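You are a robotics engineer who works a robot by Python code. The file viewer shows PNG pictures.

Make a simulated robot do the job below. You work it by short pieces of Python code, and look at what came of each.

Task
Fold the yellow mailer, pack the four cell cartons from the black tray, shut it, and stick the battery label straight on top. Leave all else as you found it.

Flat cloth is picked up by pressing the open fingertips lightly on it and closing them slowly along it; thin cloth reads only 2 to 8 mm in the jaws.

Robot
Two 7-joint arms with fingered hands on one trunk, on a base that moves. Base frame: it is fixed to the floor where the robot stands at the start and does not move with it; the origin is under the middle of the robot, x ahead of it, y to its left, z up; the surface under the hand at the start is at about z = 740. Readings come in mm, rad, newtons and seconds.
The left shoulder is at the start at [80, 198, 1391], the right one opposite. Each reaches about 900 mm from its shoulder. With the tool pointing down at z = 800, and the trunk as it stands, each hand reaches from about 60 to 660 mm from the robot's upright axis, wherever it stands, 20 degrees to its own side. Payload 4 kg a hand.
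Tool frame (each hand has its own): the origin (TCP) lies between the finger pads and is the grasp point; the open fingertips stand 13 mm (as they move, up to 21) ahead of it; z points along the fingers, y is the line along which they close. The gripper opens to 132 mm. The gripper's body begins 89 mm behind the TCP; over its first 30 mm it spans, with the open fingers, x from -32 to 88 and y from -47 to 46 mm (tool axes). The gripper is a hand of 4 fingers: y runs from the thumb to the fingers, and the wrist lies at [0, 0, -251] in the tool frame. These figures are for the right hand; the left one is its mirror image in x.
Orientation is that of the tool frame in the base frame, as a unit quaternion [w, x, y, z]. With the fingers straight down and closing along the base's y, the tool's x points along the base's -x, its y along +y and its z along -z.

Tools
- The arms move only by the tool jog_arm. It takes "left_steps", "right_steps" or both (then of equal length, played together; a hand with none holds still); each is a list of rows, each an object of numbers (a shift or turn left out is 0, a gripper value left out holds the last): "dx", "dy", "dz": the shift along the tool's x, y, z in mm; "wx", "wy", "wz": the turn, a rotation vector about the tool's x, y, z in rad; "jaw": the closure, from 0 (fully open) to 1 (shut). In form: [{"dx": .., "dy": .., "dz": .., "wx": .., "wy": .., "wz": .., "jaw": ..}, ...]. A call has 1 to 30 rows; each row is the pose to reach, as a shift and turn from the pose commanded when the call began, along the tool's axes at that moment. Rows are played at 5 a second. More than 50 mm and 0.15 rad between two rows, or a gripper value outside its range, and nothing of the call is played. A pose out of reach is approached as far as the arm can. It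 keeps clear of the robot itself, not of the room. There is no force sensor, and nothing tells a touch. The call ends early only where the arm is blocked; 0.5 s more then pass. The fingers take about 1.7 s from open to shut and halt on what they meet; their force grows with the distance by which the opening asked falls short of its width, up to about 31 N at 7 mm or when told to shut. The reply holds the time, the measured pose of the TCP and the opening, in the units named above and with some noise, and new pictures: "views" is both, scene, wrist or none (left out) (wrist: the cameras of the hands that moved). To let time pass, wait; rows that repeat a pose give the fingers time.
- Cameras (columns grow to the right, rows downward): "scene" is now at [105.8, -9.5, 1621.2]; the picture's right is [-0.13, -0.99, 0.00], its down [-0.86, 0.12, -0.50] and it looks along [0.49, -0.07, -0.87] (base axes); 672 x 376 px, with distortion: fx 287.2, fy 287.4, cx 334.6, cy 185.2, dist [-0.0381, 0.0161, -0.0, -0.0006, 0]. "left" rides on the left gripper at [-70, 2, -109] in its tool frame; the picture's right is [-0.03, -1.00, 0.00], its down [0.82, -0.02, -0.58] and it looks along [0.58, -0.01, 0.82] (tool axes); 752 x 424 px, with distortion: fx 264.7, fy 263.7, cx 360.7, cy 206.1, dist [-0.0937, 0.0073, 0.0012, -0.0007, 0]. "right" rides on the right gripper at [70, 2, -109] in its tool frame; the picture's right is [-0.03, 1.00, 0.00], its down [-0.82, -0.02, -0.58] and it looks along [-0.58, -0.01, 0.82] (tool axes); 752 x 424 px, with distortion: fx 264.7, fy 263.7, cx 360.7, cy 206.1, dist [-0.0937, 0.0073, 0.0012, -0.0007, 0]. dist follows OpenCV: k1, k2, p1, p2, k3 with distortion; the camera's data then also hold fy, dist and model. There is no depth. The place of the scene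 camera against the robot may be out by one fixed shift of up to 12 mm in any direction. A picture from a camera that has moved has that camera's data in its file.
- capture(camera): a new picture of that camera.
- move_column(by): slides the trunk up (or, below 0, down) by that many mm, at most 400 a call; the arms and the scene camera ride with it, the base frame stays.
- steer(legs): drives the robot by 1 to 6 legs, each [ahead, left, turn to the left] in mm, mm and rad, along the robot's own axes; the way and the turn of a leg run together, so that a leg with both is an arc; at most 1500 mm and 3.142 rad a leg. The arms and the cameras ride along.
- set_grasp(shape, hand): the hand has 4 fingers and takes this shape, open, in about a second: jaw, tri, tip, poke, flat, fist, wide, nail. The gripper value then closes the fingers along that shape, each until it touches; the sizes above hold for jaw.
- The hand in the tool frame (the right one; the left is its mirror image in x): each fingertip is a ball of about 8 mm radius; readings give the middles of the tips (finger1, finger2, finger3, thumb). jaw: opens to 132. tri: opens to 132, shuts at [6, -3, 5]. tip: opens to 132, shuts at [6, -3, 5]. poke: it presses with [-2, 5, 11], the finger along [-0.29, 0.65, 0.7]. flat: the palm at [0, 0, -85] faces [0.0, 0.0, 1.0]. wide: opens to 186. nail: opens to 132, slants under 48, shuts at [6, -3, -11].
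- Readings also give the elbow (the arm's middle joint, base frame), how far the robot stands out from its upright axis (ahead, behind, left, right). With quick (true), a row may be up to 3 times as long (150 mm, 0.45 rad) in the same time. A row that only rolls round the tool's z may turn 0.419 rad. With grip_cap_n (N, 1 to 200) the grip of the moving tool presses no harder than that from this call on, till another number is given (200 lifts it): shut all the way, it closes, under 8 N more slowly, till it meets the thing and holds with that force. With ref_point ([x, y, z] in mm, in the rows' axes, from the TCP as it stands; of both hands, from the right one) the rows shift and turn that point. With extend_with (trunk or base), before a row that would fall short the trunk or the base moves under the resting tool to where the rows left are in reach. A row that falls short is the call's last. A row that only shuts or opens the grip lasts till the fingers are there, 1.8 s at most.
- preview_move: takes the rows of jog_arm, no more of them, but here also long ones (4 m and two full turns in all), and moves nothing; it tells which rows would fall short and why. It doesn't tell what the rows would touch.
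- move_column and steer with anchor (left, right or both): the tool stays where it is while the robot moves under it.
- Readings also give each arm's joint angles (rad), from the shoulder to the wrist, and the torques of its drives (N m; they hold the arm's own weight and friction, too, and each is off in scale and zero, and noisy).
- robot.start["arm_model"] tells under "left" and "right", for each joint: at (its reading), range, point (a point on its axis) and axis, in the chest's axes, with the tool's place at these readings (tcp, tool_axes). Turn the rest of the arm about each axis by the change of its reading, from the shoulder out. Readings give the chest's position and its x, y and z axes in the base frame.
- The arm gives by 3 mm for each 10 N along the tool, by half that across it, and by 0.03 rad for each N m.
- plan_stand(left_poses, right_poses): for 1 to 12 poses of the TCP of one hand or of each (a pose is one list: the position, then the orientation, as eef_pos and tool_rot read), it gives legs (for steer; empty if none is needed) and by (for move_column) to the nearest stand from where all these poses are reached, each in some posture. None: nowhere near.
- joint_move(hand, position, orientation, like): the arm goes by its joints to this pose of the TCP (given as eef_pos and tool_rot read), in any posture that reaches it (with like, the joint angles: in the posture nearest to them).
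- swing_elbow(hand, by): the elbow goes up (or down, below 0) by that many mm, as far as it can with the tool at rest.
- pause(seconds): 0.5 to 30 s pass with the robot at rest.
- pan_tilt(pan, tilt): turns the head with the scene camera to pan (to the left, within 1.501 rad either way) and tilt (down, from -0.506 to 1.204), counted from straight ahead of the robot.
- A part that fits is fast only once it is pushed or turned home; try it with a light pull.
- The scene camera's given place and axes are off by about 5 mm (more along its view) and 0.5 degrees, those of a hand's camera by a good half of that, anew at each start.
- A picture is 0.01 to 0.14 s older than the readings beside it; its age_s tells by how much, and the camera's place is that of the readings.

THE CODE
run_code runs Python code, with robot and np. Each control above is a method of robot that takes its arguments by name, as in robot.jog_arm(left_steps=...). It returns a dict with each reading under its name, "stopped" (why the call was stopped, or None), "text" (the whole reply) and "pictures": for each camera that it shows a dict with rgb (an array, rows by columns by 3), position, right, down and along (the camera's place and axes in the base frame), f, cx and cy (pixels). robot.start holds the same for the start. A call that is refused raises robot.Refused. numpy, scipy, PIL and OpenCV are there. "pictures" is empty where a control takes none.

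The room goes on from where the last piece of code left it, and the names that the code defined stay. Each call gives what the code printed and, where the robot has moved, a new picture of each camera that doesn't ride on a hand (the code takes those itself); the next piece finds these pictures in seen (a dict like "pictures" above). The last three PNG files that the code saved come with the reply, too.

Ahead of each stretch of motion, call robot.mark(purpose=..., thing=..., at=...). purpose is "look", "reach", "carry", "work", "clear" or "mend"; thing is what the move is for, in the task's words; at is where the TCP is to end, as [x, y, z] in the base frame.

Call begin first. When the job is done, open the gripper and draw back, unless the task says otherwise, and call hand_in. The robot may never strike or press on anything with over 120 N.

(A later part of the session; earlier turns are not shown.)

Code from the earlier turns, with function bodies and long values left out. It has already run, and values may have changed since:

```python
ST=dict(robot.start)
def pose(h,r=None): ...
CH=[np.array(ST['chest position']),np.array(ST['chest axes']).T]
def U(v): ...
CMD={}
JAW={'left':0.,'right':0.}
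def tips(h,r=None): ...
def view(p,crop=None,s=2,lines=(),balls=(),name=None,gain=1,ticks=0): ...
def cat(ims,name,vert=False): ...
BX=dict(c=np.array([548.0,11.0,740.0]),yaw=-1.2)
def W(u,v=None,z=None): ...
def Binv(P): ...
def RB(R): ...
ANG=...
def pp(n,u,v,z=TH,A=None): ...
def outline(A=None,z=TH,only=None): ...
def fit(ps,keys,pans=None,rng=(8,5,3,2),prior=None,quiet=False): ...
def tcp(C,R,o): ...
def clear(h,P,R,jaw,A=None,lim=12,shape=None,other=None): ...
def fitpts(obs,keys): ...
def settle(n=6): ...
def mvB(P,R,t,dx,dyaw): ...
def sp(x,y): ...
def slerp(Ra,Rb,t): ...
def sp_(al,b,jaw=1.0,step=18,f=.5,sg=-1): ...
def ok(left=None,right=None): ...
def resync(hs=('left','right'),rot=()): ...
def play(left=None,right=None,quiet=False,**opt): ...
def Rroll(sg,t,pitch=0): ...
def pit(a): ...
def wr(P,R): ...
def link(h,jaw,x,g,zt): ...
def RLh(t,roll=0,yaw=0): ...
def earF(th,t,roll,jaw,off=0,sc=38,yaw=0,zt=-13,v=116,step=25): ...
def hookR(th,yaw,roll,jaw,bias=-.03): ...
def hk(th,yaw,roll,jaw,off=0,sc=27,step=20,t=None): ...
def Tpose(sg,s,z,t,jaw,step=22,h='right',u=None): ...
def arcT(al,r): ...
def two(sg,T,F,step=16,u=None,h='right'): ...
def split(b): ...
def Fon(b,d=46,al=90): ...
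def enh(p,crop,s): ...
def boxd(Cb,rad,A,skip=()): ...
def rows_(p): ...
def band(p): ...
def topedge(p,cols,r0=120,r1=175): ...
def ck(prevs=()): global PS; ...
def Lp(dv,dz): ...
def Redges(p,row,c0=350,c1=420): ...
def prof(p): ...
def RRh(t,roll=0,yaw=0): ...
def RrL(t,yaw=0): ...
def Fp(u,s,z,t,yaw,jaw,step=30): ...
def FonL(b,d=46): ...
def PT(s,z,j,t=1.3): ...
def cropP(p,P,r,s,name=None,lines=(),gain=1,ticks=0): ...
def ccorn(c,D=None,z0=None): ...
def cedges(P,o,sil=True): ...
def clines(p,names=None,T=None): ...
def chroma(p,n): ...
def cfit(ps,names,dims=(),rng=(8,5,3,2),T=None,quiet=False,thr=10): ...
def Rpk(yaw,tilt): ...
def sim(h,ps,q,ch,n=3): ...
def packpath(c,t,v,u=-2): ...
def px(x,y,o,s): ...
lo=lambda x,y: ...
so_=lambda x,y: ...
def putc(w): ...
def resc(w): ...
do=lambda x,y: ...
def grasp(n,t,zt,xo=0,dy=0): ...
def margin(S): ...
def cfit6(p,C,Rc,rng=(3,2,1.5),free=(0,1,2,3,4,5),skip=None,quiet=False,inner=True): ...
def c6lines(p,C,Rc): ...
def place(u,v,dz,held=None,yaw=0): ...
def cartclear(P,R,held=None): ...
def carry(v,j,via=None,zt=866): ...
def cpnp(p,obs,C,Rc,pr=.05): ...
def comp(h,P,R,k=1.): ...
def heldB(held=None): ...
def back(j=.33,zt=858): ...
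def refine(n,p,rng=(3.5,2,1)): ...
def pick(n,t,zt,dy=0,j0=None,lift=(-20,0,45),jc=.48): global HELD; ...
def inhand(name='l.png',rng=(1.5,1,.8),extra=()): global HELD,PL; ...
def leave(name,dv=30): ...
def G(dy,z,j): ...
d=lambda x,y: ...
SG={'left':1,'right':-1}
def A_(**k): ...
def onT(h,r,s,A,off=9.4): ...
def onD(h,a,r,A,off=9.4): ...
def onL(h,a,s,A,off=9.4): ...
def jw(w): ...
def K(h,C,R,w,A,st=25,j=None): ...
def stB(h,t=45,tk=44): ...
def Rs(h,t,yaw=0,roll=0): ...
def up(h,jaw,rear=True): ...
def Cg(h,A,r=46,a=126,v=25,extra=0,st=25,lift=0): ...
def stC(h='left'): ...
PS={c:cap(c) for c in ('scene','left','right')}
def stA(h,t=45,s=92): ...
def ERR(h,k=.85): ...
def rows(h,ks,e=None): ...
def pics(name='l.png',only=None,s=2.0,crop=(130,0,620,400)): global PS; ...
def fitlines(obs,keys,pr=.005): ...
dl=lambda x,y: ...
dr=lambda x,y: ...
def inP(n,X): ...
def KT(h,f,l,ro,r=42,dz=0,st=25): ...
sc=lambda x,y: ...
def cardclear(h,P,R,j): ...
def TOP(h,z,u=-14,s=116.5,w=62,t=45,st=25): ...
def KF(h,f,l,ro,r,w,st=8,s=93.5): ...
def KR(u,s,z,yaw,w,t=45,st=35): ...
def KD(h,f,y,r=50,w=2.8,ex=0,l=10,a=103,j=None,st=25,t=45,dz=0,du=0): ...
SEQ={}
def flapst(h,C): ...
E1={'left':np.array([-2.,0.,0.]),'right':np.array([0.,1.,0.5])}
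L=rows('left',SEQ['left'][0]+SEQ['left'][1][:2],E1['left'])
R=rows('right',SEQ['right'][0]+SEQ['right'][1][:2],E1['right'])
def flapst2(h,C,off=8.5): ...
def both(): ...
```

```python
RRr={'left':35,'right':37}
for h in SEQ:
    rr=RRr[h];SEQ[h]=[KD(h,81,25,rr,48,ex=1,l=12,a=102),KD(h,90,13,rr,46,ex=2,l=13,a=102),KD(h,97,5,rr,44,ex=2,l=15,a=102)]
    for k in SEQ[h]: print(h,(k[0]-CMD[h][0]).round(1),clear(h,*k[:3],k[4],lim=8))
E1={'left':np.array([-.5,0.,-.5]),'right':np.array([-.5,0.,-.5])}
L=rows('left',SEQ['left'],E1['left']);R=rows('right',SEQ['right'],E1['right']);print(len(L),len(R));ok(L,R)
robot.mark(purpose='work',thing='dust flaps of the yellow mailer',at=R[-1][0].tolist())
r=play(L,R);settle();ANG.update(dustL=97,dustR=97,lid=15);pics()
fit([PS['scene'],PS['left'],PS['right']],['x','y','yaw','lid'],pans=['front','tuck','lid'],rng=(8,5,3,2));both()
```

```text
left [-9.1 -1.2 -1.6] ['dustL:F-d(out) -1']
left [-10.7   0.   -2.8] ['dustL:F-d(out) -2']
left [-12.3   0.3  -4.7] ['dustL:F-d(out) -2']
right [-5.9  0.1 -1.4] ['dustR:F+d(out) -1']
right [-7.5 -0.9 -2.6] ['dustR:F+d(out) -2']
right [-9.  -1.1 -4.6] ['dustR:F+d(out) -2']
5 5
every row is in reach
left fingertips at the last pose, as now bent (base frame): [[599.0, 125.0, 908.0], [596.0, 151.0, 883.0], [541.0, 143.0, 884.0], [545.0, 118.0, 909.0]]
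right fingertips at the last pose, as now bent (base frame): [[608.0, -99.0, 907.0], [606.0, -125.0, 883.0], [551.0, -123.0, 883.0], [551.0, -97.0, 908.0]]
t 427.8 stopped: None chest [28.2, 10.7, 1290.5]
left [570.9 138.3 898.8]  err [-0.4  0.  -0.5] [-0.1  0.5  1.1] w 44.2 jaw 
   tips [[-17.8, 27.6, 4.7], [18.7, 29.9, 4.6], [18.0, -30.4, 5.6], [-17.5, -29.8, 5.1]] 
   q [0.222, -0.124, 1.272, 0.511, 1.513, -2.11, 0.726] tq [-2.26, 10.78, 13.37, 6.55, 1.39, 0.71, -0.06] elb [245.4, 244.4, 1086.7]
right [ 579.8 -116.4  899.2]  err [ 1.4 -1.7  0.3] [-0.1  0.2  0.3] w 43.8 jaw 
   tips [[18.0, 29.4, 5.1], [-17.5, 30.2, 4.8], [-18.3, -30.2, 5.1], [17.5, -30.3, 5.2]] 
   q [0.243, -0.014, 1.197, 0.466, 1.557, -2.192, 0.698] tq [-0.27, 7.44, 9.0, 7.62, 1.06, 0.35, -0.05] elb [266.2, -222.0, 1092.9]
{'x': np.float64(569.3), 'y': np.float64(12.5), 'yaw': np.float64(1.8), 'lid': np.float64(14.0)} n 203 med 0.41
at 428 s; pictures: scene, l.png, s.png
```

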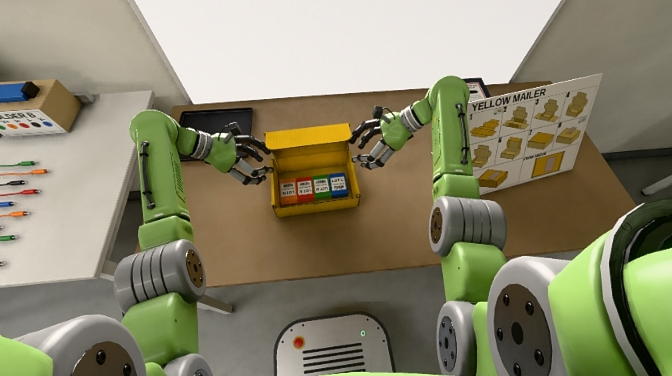

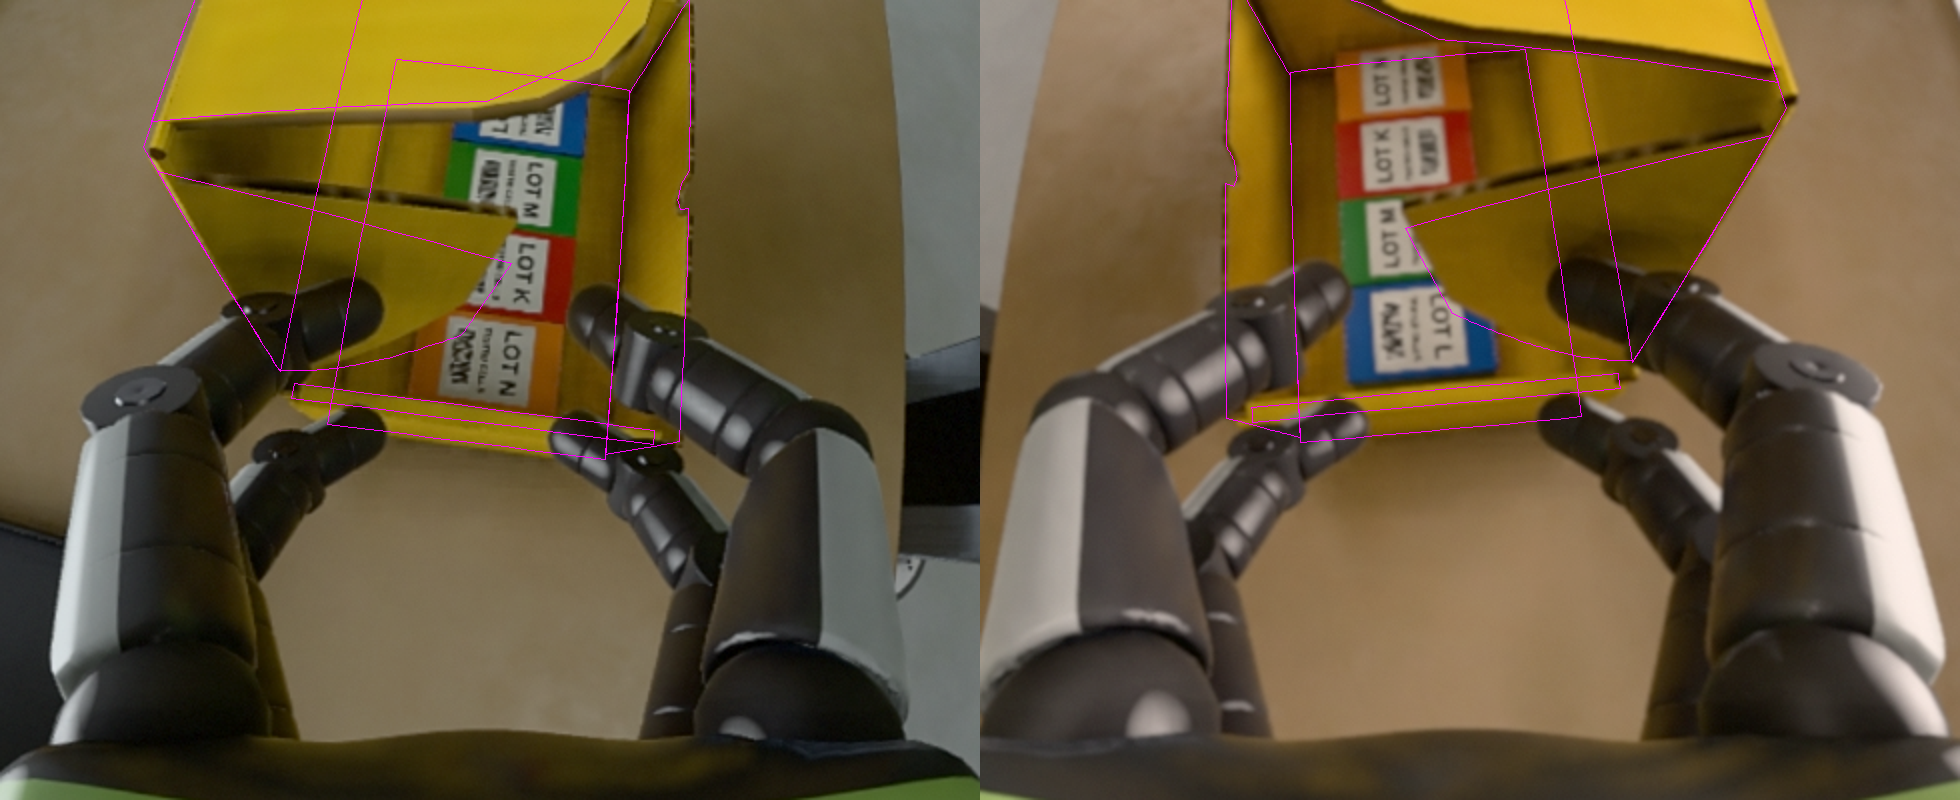

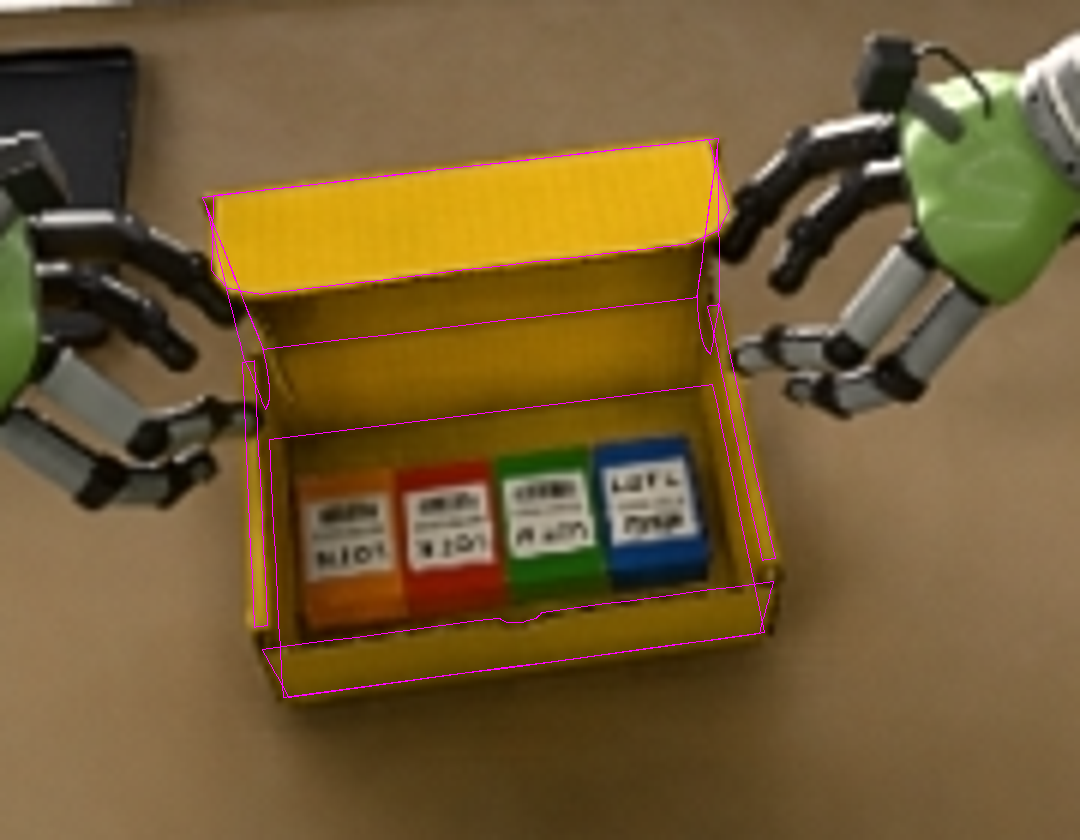

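```python
fitpts([(PS['left'],dl(516,217),('dustL',269,173,1.4)),(PS['right'],dr(1404,207),('dustR',269,-173,1.4))],['dustL','dustR'])
LP={}
for h in SEQ:
    n='dustL' if h=='left' else 'dustR';C=CMD[h][0]+CMD[h][1]@up(h,JAW[h])
    print(h,inP(n,tips(h)[0]).round(1),'cmd',inP(n,C).round(1),'in lid',inP('lid',C).round(1));LP[h]=inP('lid',C)
def KLd(h,l,out=0,w=44,yaw=5,st=20):
    A=A_(lid=l,dust=99);p=LP[h].copy();p[1]+=SG[h]*out
    return K(h,W(pp('lid',*p,A)),Rs(h,45,yaw),w,A,st)
for h in SEQ:
    o=3 if h=='left' else 1.5
    SEQ[h]=[KLd(h,24,o),KLd(h,35,o,40),KLd(h,46,o,36),KLd(h,56,o,32)]
    for k in SEQ[h]: print(h,(k[0]-CMD[h][0]).round(1),Binv(k[0]+k[1]@up(h,k[2])).round(0),clear(h,*k[:3],k[4],lim=10))
for l in (46,50,56,60,64): 
    A=A_(lid=l,dust=95);print(l,'tuck tip',pp('tuck',365,0,1.4,A).round(0),'flap',[pp('dustL',a,s,1.4,A).round(0)[[0,2]] for a,s in ((160,133),(180,152),(214,173))])
```

```text
{'dustL': np.float64(106.9), 'dustR': np.float64(101.5)} 4.2
left [249.2 137.3  -9.9] cmd [249.5 135.   -8.5] in lid [249.5 112.2  28.2]
right [ 249.2 -135.5   -9.1] cmd [ 249.3 -136.6   -7.7] in lid [ 249.3 -113.7   29.3]
left [-15.6   2.6  -9. ] [ 22. 115. 159.] ['dustL:F-d(out) -0']
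left [-28.7   2.4 -21.9] [  7. 115. 147.] ['dustL:F-d(out) -0', 'dustL:T-d(out) 10']
left [-39.1   2.3 -37.4] [ -6. 115. 131.] ['dustL:F-d(out) -0', 'dustL:T-d(out) 10']
left [-45.6   2.2 -53.4] [-14. 115. 115.] ['dustL:F-d(out) -0', 'dustL:T-d(out) 9']
right [-15.5  -1.9  -9.2] [  21. -115.  159.] ['dustR:F+d(out) 0']
right [-28.5  -2.4 -22.2] [   6. -115.  146.] ['dustR:F+d(out) 0']
right [-38.7  -2.9 -37.9] [  -6. -115.  130.] ['dustR:F+d(out) 0', 'dustR:T+d(out) 10']
right [-45.   -3.3 -53.9] [ -15. -115.  114.] ['dustR:F+d(out) 0', 'dustR:T+d(out) 9']
46 tuck tip [-81.   0. 162.] flap [array([57., 67.]), array([30., 69.]), array([-9., 81.])]
50 tuck tip [-87.   0. 150.] flap [array([58., 66.]), array([30., 66.]), array([-9., 74.])]
56 tuck tip [-94.   0. 132.] flap [array([59., 63.]), array([31., 61.]), array([-8., 65.])]
60 tuck tip [-97.   0. 120.] flap [array([60., 62.]), array([32., 57.]), array([-7., 59.])]
64 tuck tip [-100.    0.  108.] flap [array([61., 60.]), array([34., 54.]), array([-6., 53.])]
at 428 s; pictures: none, as the robot has not moved
```

```python
for h in SEQ:
    o=3 if h=='left' else 1.5
    SEQ[h]=[KLd(h,24,o),KLd(h,36,o,40),KLd(h,48,o,36),KLd(h,55,o,34),KLd(h,61,o,34)]
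    k=SEQ[h][-1];print(clear(h,*k[:3],k[4],lim=12))
L=rows('left',SEQ['left'],np.zeros(3));R=rows('right',SEQ['right'],np.zeros(3));print(len(L),len(R));ok(L,R)
for h,ps in (('left',L),('right',R)): print(margin(sim(h,ps,np.array(ST[h+'_joint angles']),CH)))
robot.mark(purpose='work',thing='lid of the yellow mailer',at=R[-1][0].tolist())
r=play(L,R);settle();ANG.update(dustL=99,dustR=99,lid=59);pics()
fit([PS['scene'],PS['left'],PS['right']],['x','y','yaw','lid'],pans=['front','tuck','lid'],rng=(8,5,3,2));both()
```

```text
['tuck:T-m(in) 10', 'dustL:F-d(out) -0', 'dustL:T-d(out) 11', 'earFL:T+d(out) 11', 'sideL:F+d(out) 11', 'sideL:T+d(out) 7', 'spL:T+d(out) 8']
['tuck:T+m(in) 11', 'dustR:F+d(out) 0', 'dustR:T+d(out) 11', 'earFR:T-d(out) 11', 'sideR:F-d(out) 11', 'sideR:T-d(out) 7', 'spR:T-d(out) 8']
7 7
every row is in reach
left fingertips at the last pose, as now bent (base frame): [[551.0, 126.0, 847.0], [548.0, 152.0, 822.0], [488.0, 143.0, 823.0], [492.0, 118.0, 848.0]]
right fingertips at the last pose, as now bent (base frame): [[560.0, -104.0, 846.0], [558.0, -129.0, 821.0], [498.0, -127.0, 821.0], [500.0, -101.0, 846.0]]
0.4240684717353101
0.5023190876772979
t 430.0 stopped: None chest [27.9, 11.6, 1290.2]
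left [519.9 138.9 839. ]  err [-1.7 -1.4  1.5] [-0.   0.7  1.2] w 34.1 jaw 
   tips [[-18.1, 24.7, 4.7], [18.3, 25.5, 4.6], [17.6, -24.9, 4.9], [-18.2, -24.7, 4.7]] 
   q [0.25, -0.328, 1.257, 0.625, 1.456, -2.028, 0.586] tq [-1.0, 9.45, 12.92, 6.7, 0.96, 0.42, 0.04] elb [202.5, 233.8, 1061.2]
right [ 530.2 -117.6  836.6]  err [0.9 0.4 0.1] [-0.2  0.3  0.6] w 34.1 jaw 
   tips [[18.0, 25.8, 5.2], [-17.8, 24.8, 5.9], [-18.2, -25.1, 4.9], [18.0, -24.9, 4.5]] 
   q [0.272, -0.209, 1.178, 0.578, 1.491, -2.11, 0.553] tq [1.22, 6.7, 9.13, 8.09, 0.81, 0.23, 0.04] elb [228.2, -218.2, 1061.5]
{'x': np.float64(568.4), 'y': np.float64(17.3), 'yaw': np.float64(1.3), 'lid': np.float64(61.0)} n 93 med 0.67
at 430 s; pictures: scene, l.png, s.png
```

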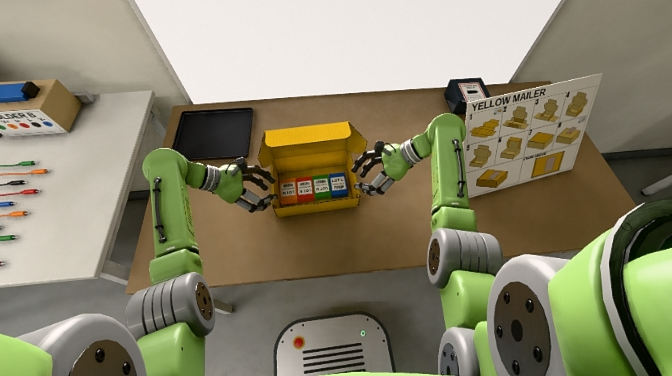

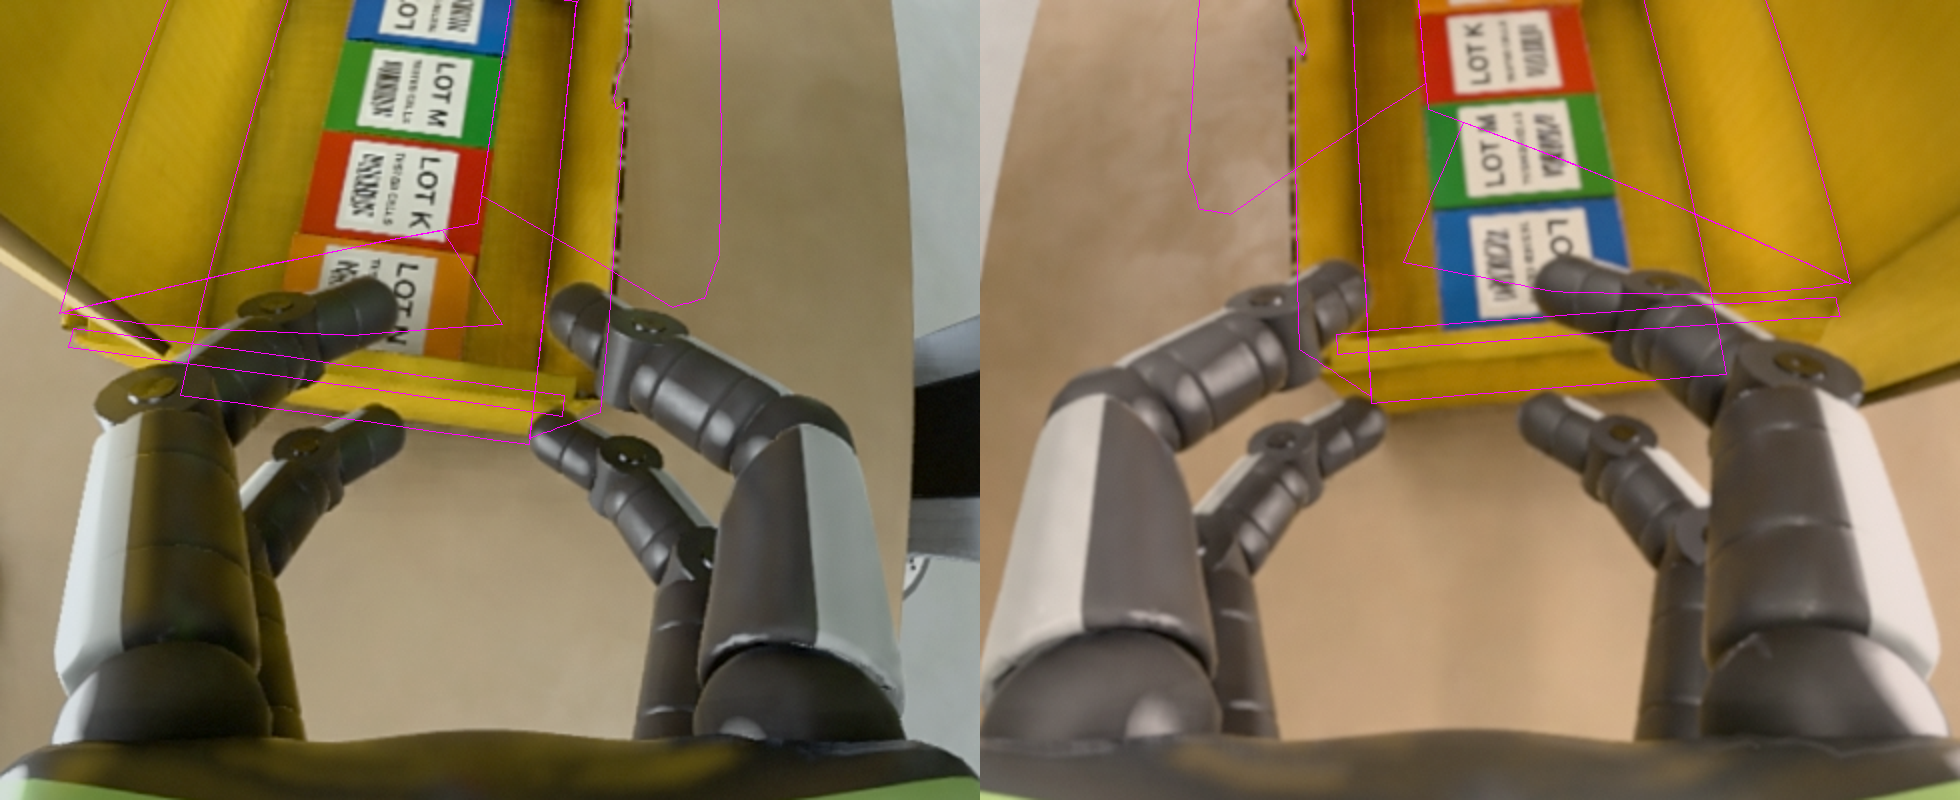

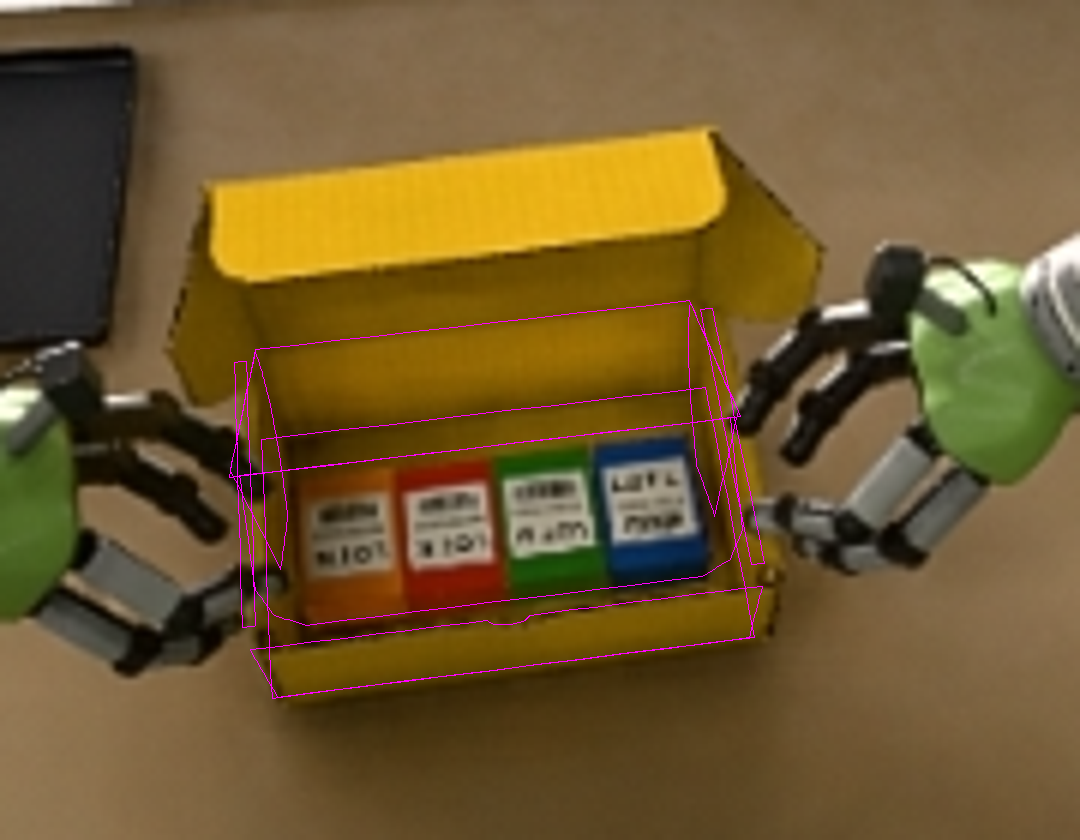

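```python
BX['c']=np.array([569.3,12.5,740.]);BX['yaw']=1.8;ANG.update(lid=11,dustL=66,dustR=52)
fit([PS['scene'],PS['left'],PS['right']],['x','y','yaw','lid'],pans=['front','tuck','lid'],rng=(5,3,2))
ds=lambda x,y:px(x,y,(230,100),6)
fitpts([(PS['scene'],ds(167,343),('dustL',269,173,1.4)),(PS['scene'],ds(193,402),('dustL',214,173,1.4)),(PS['scene'],ds(823,250),('dustR',269,-173,1.4)),(PS['scene'],ds(808,311),('dustR',214,-173,1.4))],['dustL','dustR'])
for h in ('left','right'): print(clear(h,*pose(h),JAW[h],A_(),lim=25))
cat([view(PS[h],(0,0,752,424),1.3,outline(z=1.4,only=['tuck','lid','dustL','dustR','front','spL','spR','base']),gain=1.3) for h in ('left','right')],'l.png');view(PS['scene'],(230,100,410,240),6,outline(z=1.4,only=['tuck','lid','dustL','dustR','front','spL','spR','base']),name='s.png')
```

```text
{'x': np.float64(568.5), 'y': np.float64(12.5), 'yaw': np.float64(1.4), 'lid': np.float64(11.9)} n 159 med 0.41
{'dustL': np.float64(67.2), 'dustR': np.float64(49.5)} 0.5
['front:T+d(in) 14', 'dustL:F-m(out) 12', 'earFL:F+d(out) 16', 'earFL:T+d(out) 10', 'sideL:F+d(out) 11', 'sideL:T+d(out) 6', 'spL:F+d(out) 12', 'spL:T+d(out) 6', 'inL:F+d(in) 16', 'inL:T+d(in) 11']
['front:T-d(in) 18', 'dustR:F+p(in) 10', 'earFR:F-d(out) 16', 'earFR:T-d(out) 11', 'sideR:F-d(out) 11', 'sideR:T-d(out) 7', 'spR:F-d(out) 12', 'spR:T-d(out) 8', 'inR:F-d(in) 17', 'inR:T-d(in) 13']
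at 430 s; pictures: l.png, s.png
```

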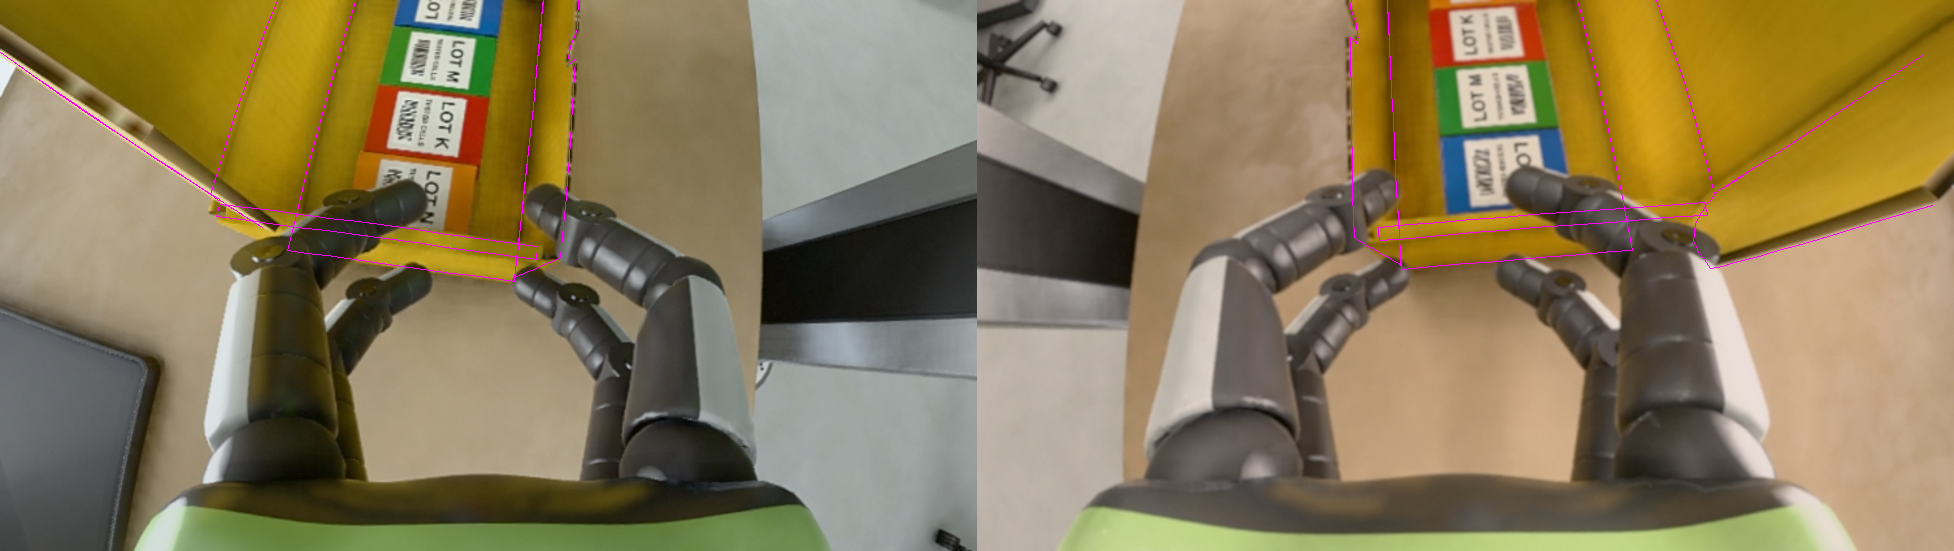

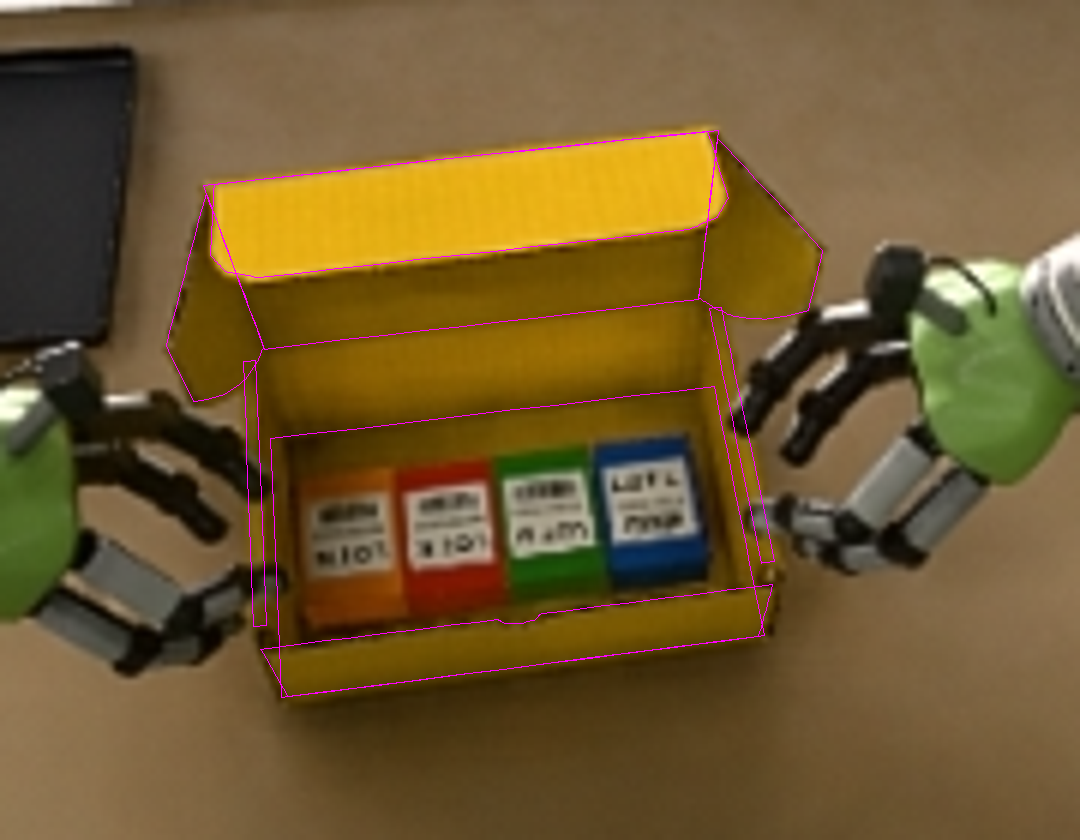

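```python
ANG.update(lid=12,dustL=67.2,dustR=49.5)
def TF(h,T,F,t,A,st=25,w=None):
    """upper T tip at T, upper F tip at F; z leans t from the plane of y and the vertical"""
    y=U(F-T);w=np.linalg.norm(F-T)-16 if w is None else w
    yb=np.array([y@RB(np.array([1.,0,0])),y@RB(np.array([0,1.,0])),y[2]])
    ro=np.degrees(np.arctan2(yb[2],yb[0]));ya=np.degrees(np.arcsin(SG[h]*yb[1]))
    R=Rs(h,t,ya,ro);assert abs(R[:,1]@y-1)<1e-6
    return (tcp(F,R,up(h,jw(w))),R,jw(w),st,A)
def KC(h,l,f,off=9.4,aT=105,r=40,aF=118,sF=96,t=40,gap=0,st=20,fT=96):
    A=A_(lid=l,dust=f);A1=A_(lid=l,dust=fT);T=onD(h,aT,r,A,off);T1=onD(h,aT,r,A1)
    return TF(h,T,onL(h,aF,sF,A1,9.4+gap)+T-T1,t,A,st)
def KT_(h,u,s,z,yaw,ro,w,t=42,st=35):
    R=Rs(h,t,yaw,ro);return (tcp(W(u,SG[h]*s,z),R,up(h,jw(w),False)),R,jw(w),st,A_())
G={}
for h in ('left','right'):
    f0=ANG['dustL' if h=='left' else 'dustR'];s0=KC(h,12,f0,20,gap=4)[:3]+(25,A_())
    T=Binv(s0[0]+s0[1]@up(h,s0[2],False));print(h,T.round(0),Binv(s0[0]+s0[1]@up(h,s0[2])).round(0),round(132*(1-s0[2])))
    so=abs(T[1])
    ap=[KT_(h,-72,so-5,150,4,4,36),KT_(h,-45,so+20,205,-4,12,40),KT_(h,15,so+20,208,-14,20,42),s0]
    pr=[KC(h,12,f,gap=g) for f,g in (((f0+96)/2,3),(96,0))]
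    sw=[KC(h,l,96) for l in (22,32,42,52)]
    G[h]=(ap,pr,sw)
    ps=rows(h,ap,np.zeros(3))
    for p in ps: print('  ',p[0].round(0),clear(h,*p,A_(),lim=12),cardclear(h,*p) if h=='right' else '')
    for k in pr+sw: print(k[0].round(0),k[4]['lid'],k[4]['dustL'],clear(h,k[0],k[1],k[2],k[4],lim=10),cardclear(h,*k[:3]) if h=='right' else '')
    S=sim(h,rows(h,ap+pr+sw,np.zeros(3)),np.array(ST[h+'_joint angles']),CH);print(len(S),margin(S),S.min(0).round(2),S.max(0).round(2))
```

```text
left [ 38. 144. 175.] [ 90. 125. 195.] 43
   [520. 155. 860.] [] 
   [518. 169. 883.] [] 
   [528. 176. 903.] [] 
   [539. 183. 923.] [] 
   [549. 191. 943.] [] 
   [581. 189. 947.] [] 
   [612. 187. 951.] [] 
   [624. 176. 935.] [] 
   [636. 165. 920.] ['dustL:T-d(out) 11'] 
[627. 146. 918.] 12 81.6 ['lid:F-d(out) 6', 'dustL:F-d(in) 7', 'dustL:T-d(out) 0'] 
[624. 135. 918.] 12 96 ['lid:F-d(out) -0', 'dustL:F-d(in) 8', 'dustL:T-d(out) 0'] 
[606. 135. 913.] 22 96 ['lid:F-d(out) 0', 'dustL:F-d(in) 8', 'dustL:T-d(out) 0'] 
[590. 135. 904.] 32 96 ['lid:F-d(out) -0', 'dustL:F-d(in) 8', 'dustL:T-d(out) 0'] 
[575. 134. 893.] 42 96 ['lid:F-d(out) 0', 'dustL:F-d(in) 8', 'dustL:T-d(out) -0'] 
[563. 134. 879.] 52 96 ['lid:F-d(out) 0', 'dustL:F-d(in) 8', 'dustL:T-d(out) 0'] 
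20 0.1859716601417929 [ 0.14 -0.53  0.93  0.5   1.26 -2.31 -0.62  0.  ] [ 0.33  0.25  1.42  1.34  1.61 -1.44  0.61  0.06]
right [  49. -151.  176.] [ 101. -132.  197.] 43
   [ 527. -136.  860.] [] 76
   [ 526. -153.  883.] [] 83
   [ 536. -160.  903.] [] 82
   [ 547. -167.  923.] [] 84
   [ 558. -174.  943.] [] 90
   [ 589. -170.  947.] [] 82
   [ 621. -167.  951.] [] 82
   [ 632. -159.  941.] ['dustR:T+d(out) 10'] 81
   [ 644. -151.  931.] ['dustR:T+d(out) 9'] 81
   [ 655. -143.  921.] ['dustR:T+d(out) 11'] 84
[ 637. -123.  919.] 12 72.75 ['lid:F+d(out) 8', 'dustR:F+d(out) 9', 'dustR:T+d(out) 0'] 95
[ 630. -108.  918.] 12 96 ['lid:F+d(out) 0', 'dustR:F+d(in) 8', 'dustR:T+d(out) 0'] 108
[ 612. -108.  913.] 22 96 ['lid:F+d(out) 0', 'dustR:F+d(in) 8', 'dustR:T+d(out) 0'] 109
[ 596. -108.  904.] 32 96 ['lid:F+d(out) -0', 'dustR:F+d(in) 8', 'dustR:T+d(out) 0'] 121
[ 581. -109.  893.] 42 96 ['lid:F+d(out) -0', 'dustR:F+d(in) 8', 'dustR:T+d(out) -0'] 139
[ 569. -109.  879.] 52 96 ['lid:F+d(out) 0', 'dustR:F+d(in) 8', 'dustR:T+d(out) 0'] 154
21 0.24342076615560582 [ 0.16 -0.48  0.85  0.48  1.3  -2.37 -0.62  0.  ] [ 0.36  0.39  1.36  1.34  1.65 -1.51  0.61  0.07]
at 430 s; pictures: none, as the robot has not moved
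```

```python
L=rows('left',G['left'][0],np.zeros(3));R=rows('right',G['right'][0],np.zeros(3));ok(L,R)
robot.mark(purpose='mend',thing='dust flaps and lid of the yellow mailer',at=R[-1][0].tolist())
r=play(L,R);settle();pics();both()
```

```text
every row is in reach
left fingertips at the last pose, as now bent (base frame): [[650.0, 142.0, 933.0], [666.0, 168.0, 914.0], [621.0, 183.0, 898.0], [605.0, 156.0, 916.0]]
right fingertips at the last pose, as now bent (base frame): [[670.0, -117.0, 934.0], [686.0, -143.0, 916.0], [643.0, -161.0, 900.0], [625.0, -136.0, 918.0]]
t 432.6 stopped: None chest [28.8, 12.8, 1286.6]
left [636.8 165.6 919.7]  err [0.4 1.  0. ] [-0.1  0.8  0.9] w 42.8 jaw 
   tips [[-18.8, 29.2, 4.8], [17.1, 29.2, 6.4], [17.7, -29.0, 6.0], [-18.4, -30.3, 5.1]] 
   q [0.199, 0.241, 0.998, 0.503, 1.415, -2.15, 0.236] tq [-1.08, 15.08, 13.79, 6.85, 0.83, 0.58, -0.06] elb [308.1, 254.8, 1101.6]
right [ 655.1 -142.5  920.9]  err [-0.2  0.6 -0.4] [0.  0.2 0.4] w 42.5 jaw 
   tips [[18.1, 28.8, 5.2], [-18.1, 28.9, 5.6], [-17.7, -28.8, 5.0], [18.7, -30.7, 5.6]] 
   q [0.216, 0.382, 0.874, 0.457, 1.426, -2.171, 0.169] tq [1.38, 10.79, 9.19, 8.79, 0.69, 0.4, -0.04] elb [335.1, -233.0, 1113.2]
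at 433 s; pictures: scene, l.png, s.png
```

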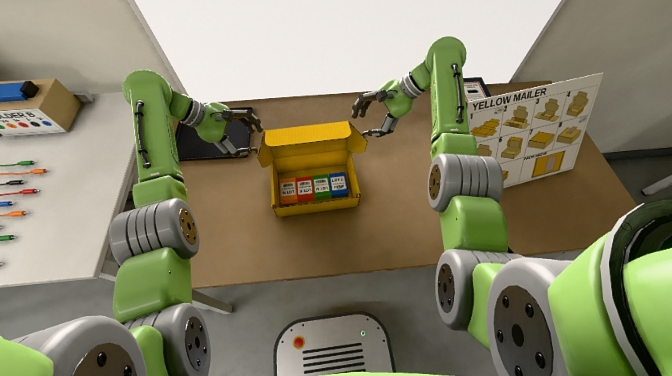

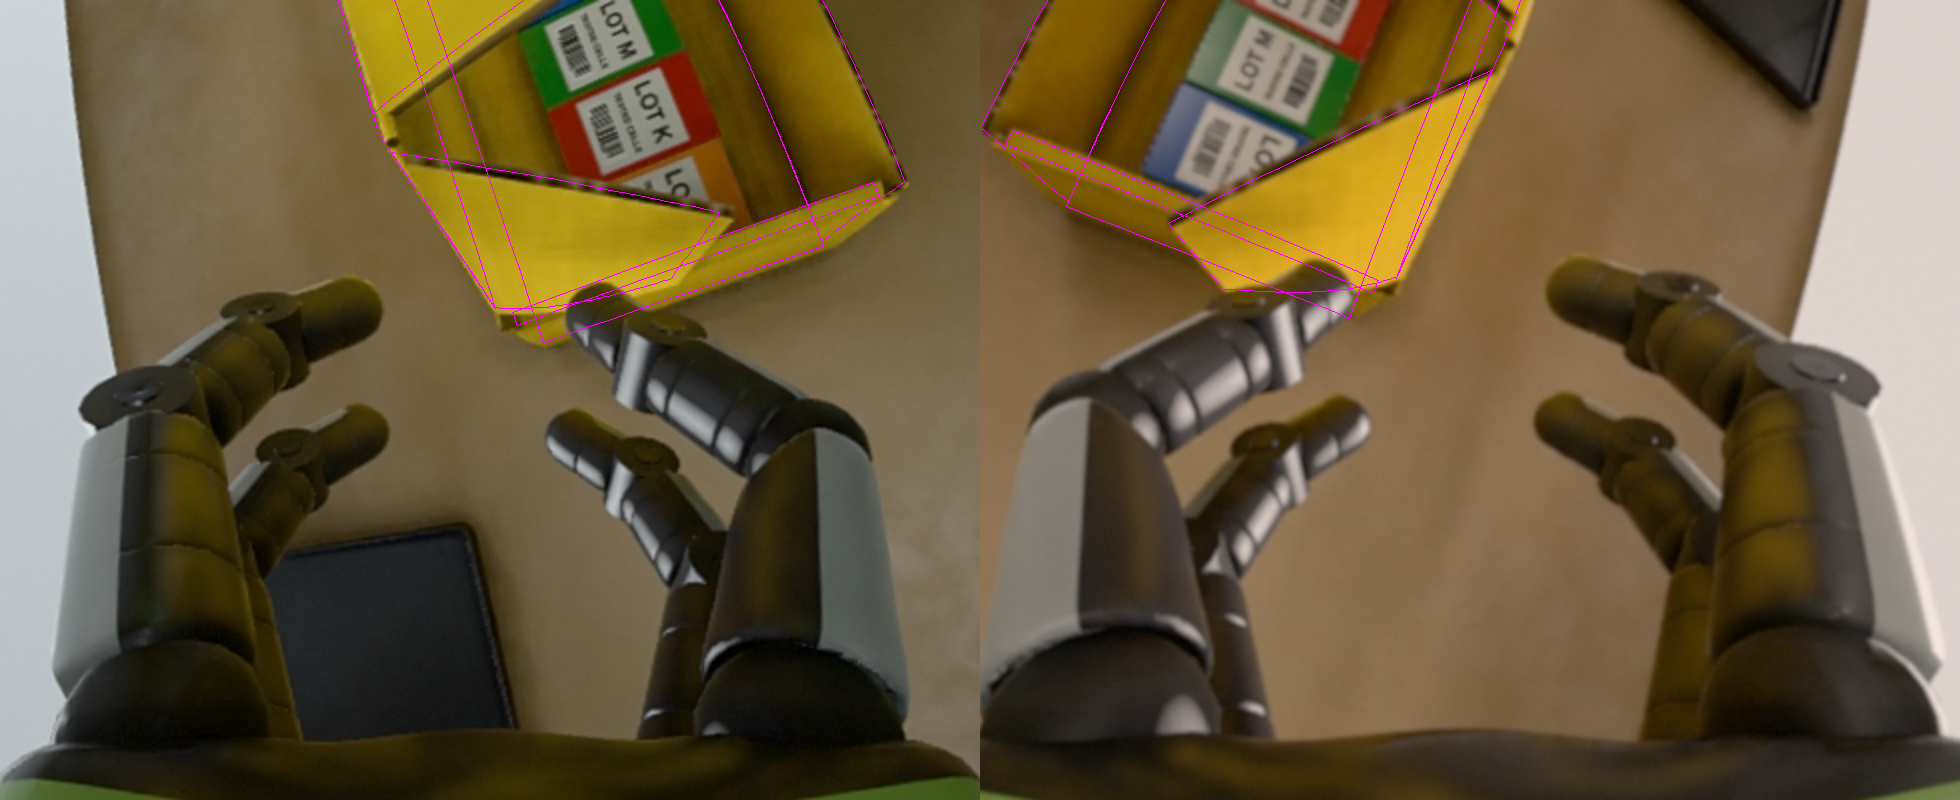

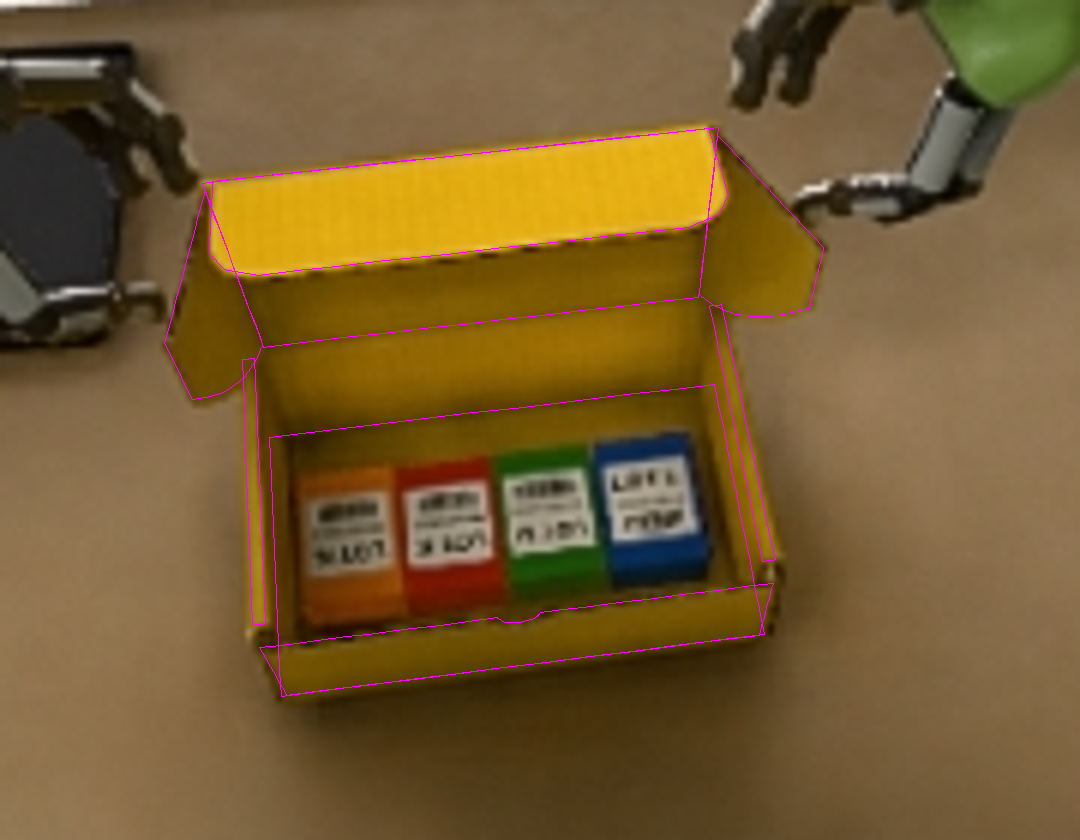

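```python
RC={'left':34,'right':46}
pl=[KC('left',12,67,12,r=34,gap=6,fT=97),KC('left',12,76,r=34,gap=6,fT=97),KC('left',12,87,r=34,gap=5,fT=97),KC('left',12,97,r=34,gap=1,fT=97)]
pr=[KC('right',12,52,r=46,gap=5,fT=97),KC('right',12,67,r=46,gap=5,fT=97),KC('right',12,82,r=46,gap=5,fT=97),KC('right',12,97,r=46,gap=1,fT=97)]
for h,kk in (('left',pl),('right',pr)):
    for k in kk: print(k[0].round(0),round(132*(1-k[2])),clear(h,k[0],k[1],k[2],k[4],lim=10))
L=rows('left',pl,np.zeros(3));R=rows('right',pr,np.zeros(3));print(len(L),len(R));ok(L,R)
robot.mark(purpose='work',thing='dust flaps of the yellow mailer',at=R[-1][0].tolist())
r0=dict(ST);r=play(L,R);settle();ANG.update(dustL=97,dustR=97);pics()
fit([PS['scene'],PS['left'],PS['right']],['x','y','yaw','lid'],pans=['front','tuck','lid'],rng=(5,3,2));both()
```

```text
[638. 155. 920.] 39 ['dustL:T-d(out) 3']
[634. 148. 919.] 39 ['dustL:T-d(out) 0']
[631. 142. 919.] 38 ['lid:F-d(out) 6', 'dustL:F-d(in) 9', 'dustL:T-d(out) 0']
[628. 135. 919.] 35 ['lid:F-d(out) 1', 'dustL:F-d(in) 8', 'dustL:T-d(out) 0']
[ 645. -139.  919.] 49 ['dustR:T+d(out) -0']
[ 636. -130.  918.] 49 ['dustR:T+d(out) -0']
[ 631. -119.  918.] 49 ['lid:F+d(out) 8', 'dustR:F+d(out) 9', 'dustR:T+d(out) -0']
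[ 626. -107.  917.] 45 ['lid:F+d(out) 1', 'dustR:F+d(in) 8', 'dustR:T+d(out) -0']
4 4
every row is in reach
left fingertips at the last pose, as now bent (base frame): [[644.0, 110.0, 934.0], [662.0, 135.0, 916.0], [611.0, 155.0, 895.0], [593.0, 130.0, 912.0]]
right fingertips at the last pose, as now bent (base frame): [[644.0, -82.0, 932.0], [660.0, -108.0, 913.0], [609.0, -126.0, 894.0], [592.0, -101.0, 912.0]]
t 433.9 stopped: None chest [29.2, 12.8, 1286.6]
left [627.3 135.2 918.6]  err [-0.7 -0.1 -0.4] [-0.2  0.9  0.8] w 34.5 jaw 
   tips [[-18.4, 23.9, 5.2], [18.0, 25.1, 5.0], [18.1, -24.7, 5.2], [-17.5, -26.0, 5.8]] 
   q [0.14, 0.154, 1.049, 0.571, 1.393, -2.129, 0.22] tq [-2.12, 13.93, 13.77, 7.14, 1.5, 0.88, 0.09] elb [295.6, 239.1, 1092.7]
right [ 625.9 -107.   916.7]  err [-0.4  0.3 -0.4] [-0.1  0.3  0.8] w 37.7 jaw 
   tips [[18.2, 21.6, 4.4], [-18.2, 20.8, 2.9], [-17.9, -20.7, 2.8], [17.4, -26.3, 3.4]] 
   q [0.164, 0.162, 1.042, 0.553, 1.433, -2.159, 0.269] tq [0.63, 9.23, 8.87, 7.75, 1.11, 0.37, 0.09] elb [298.7, -219.2, 1094.3]
{'x': np.float64(565.4), 'y': np.float64(12.6), 'yaw': np.float64(0.3), 'lid': np.float64(15.8)} n 196 med 0.56
at 434 s; pictures: scene, l.png, s.png
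```

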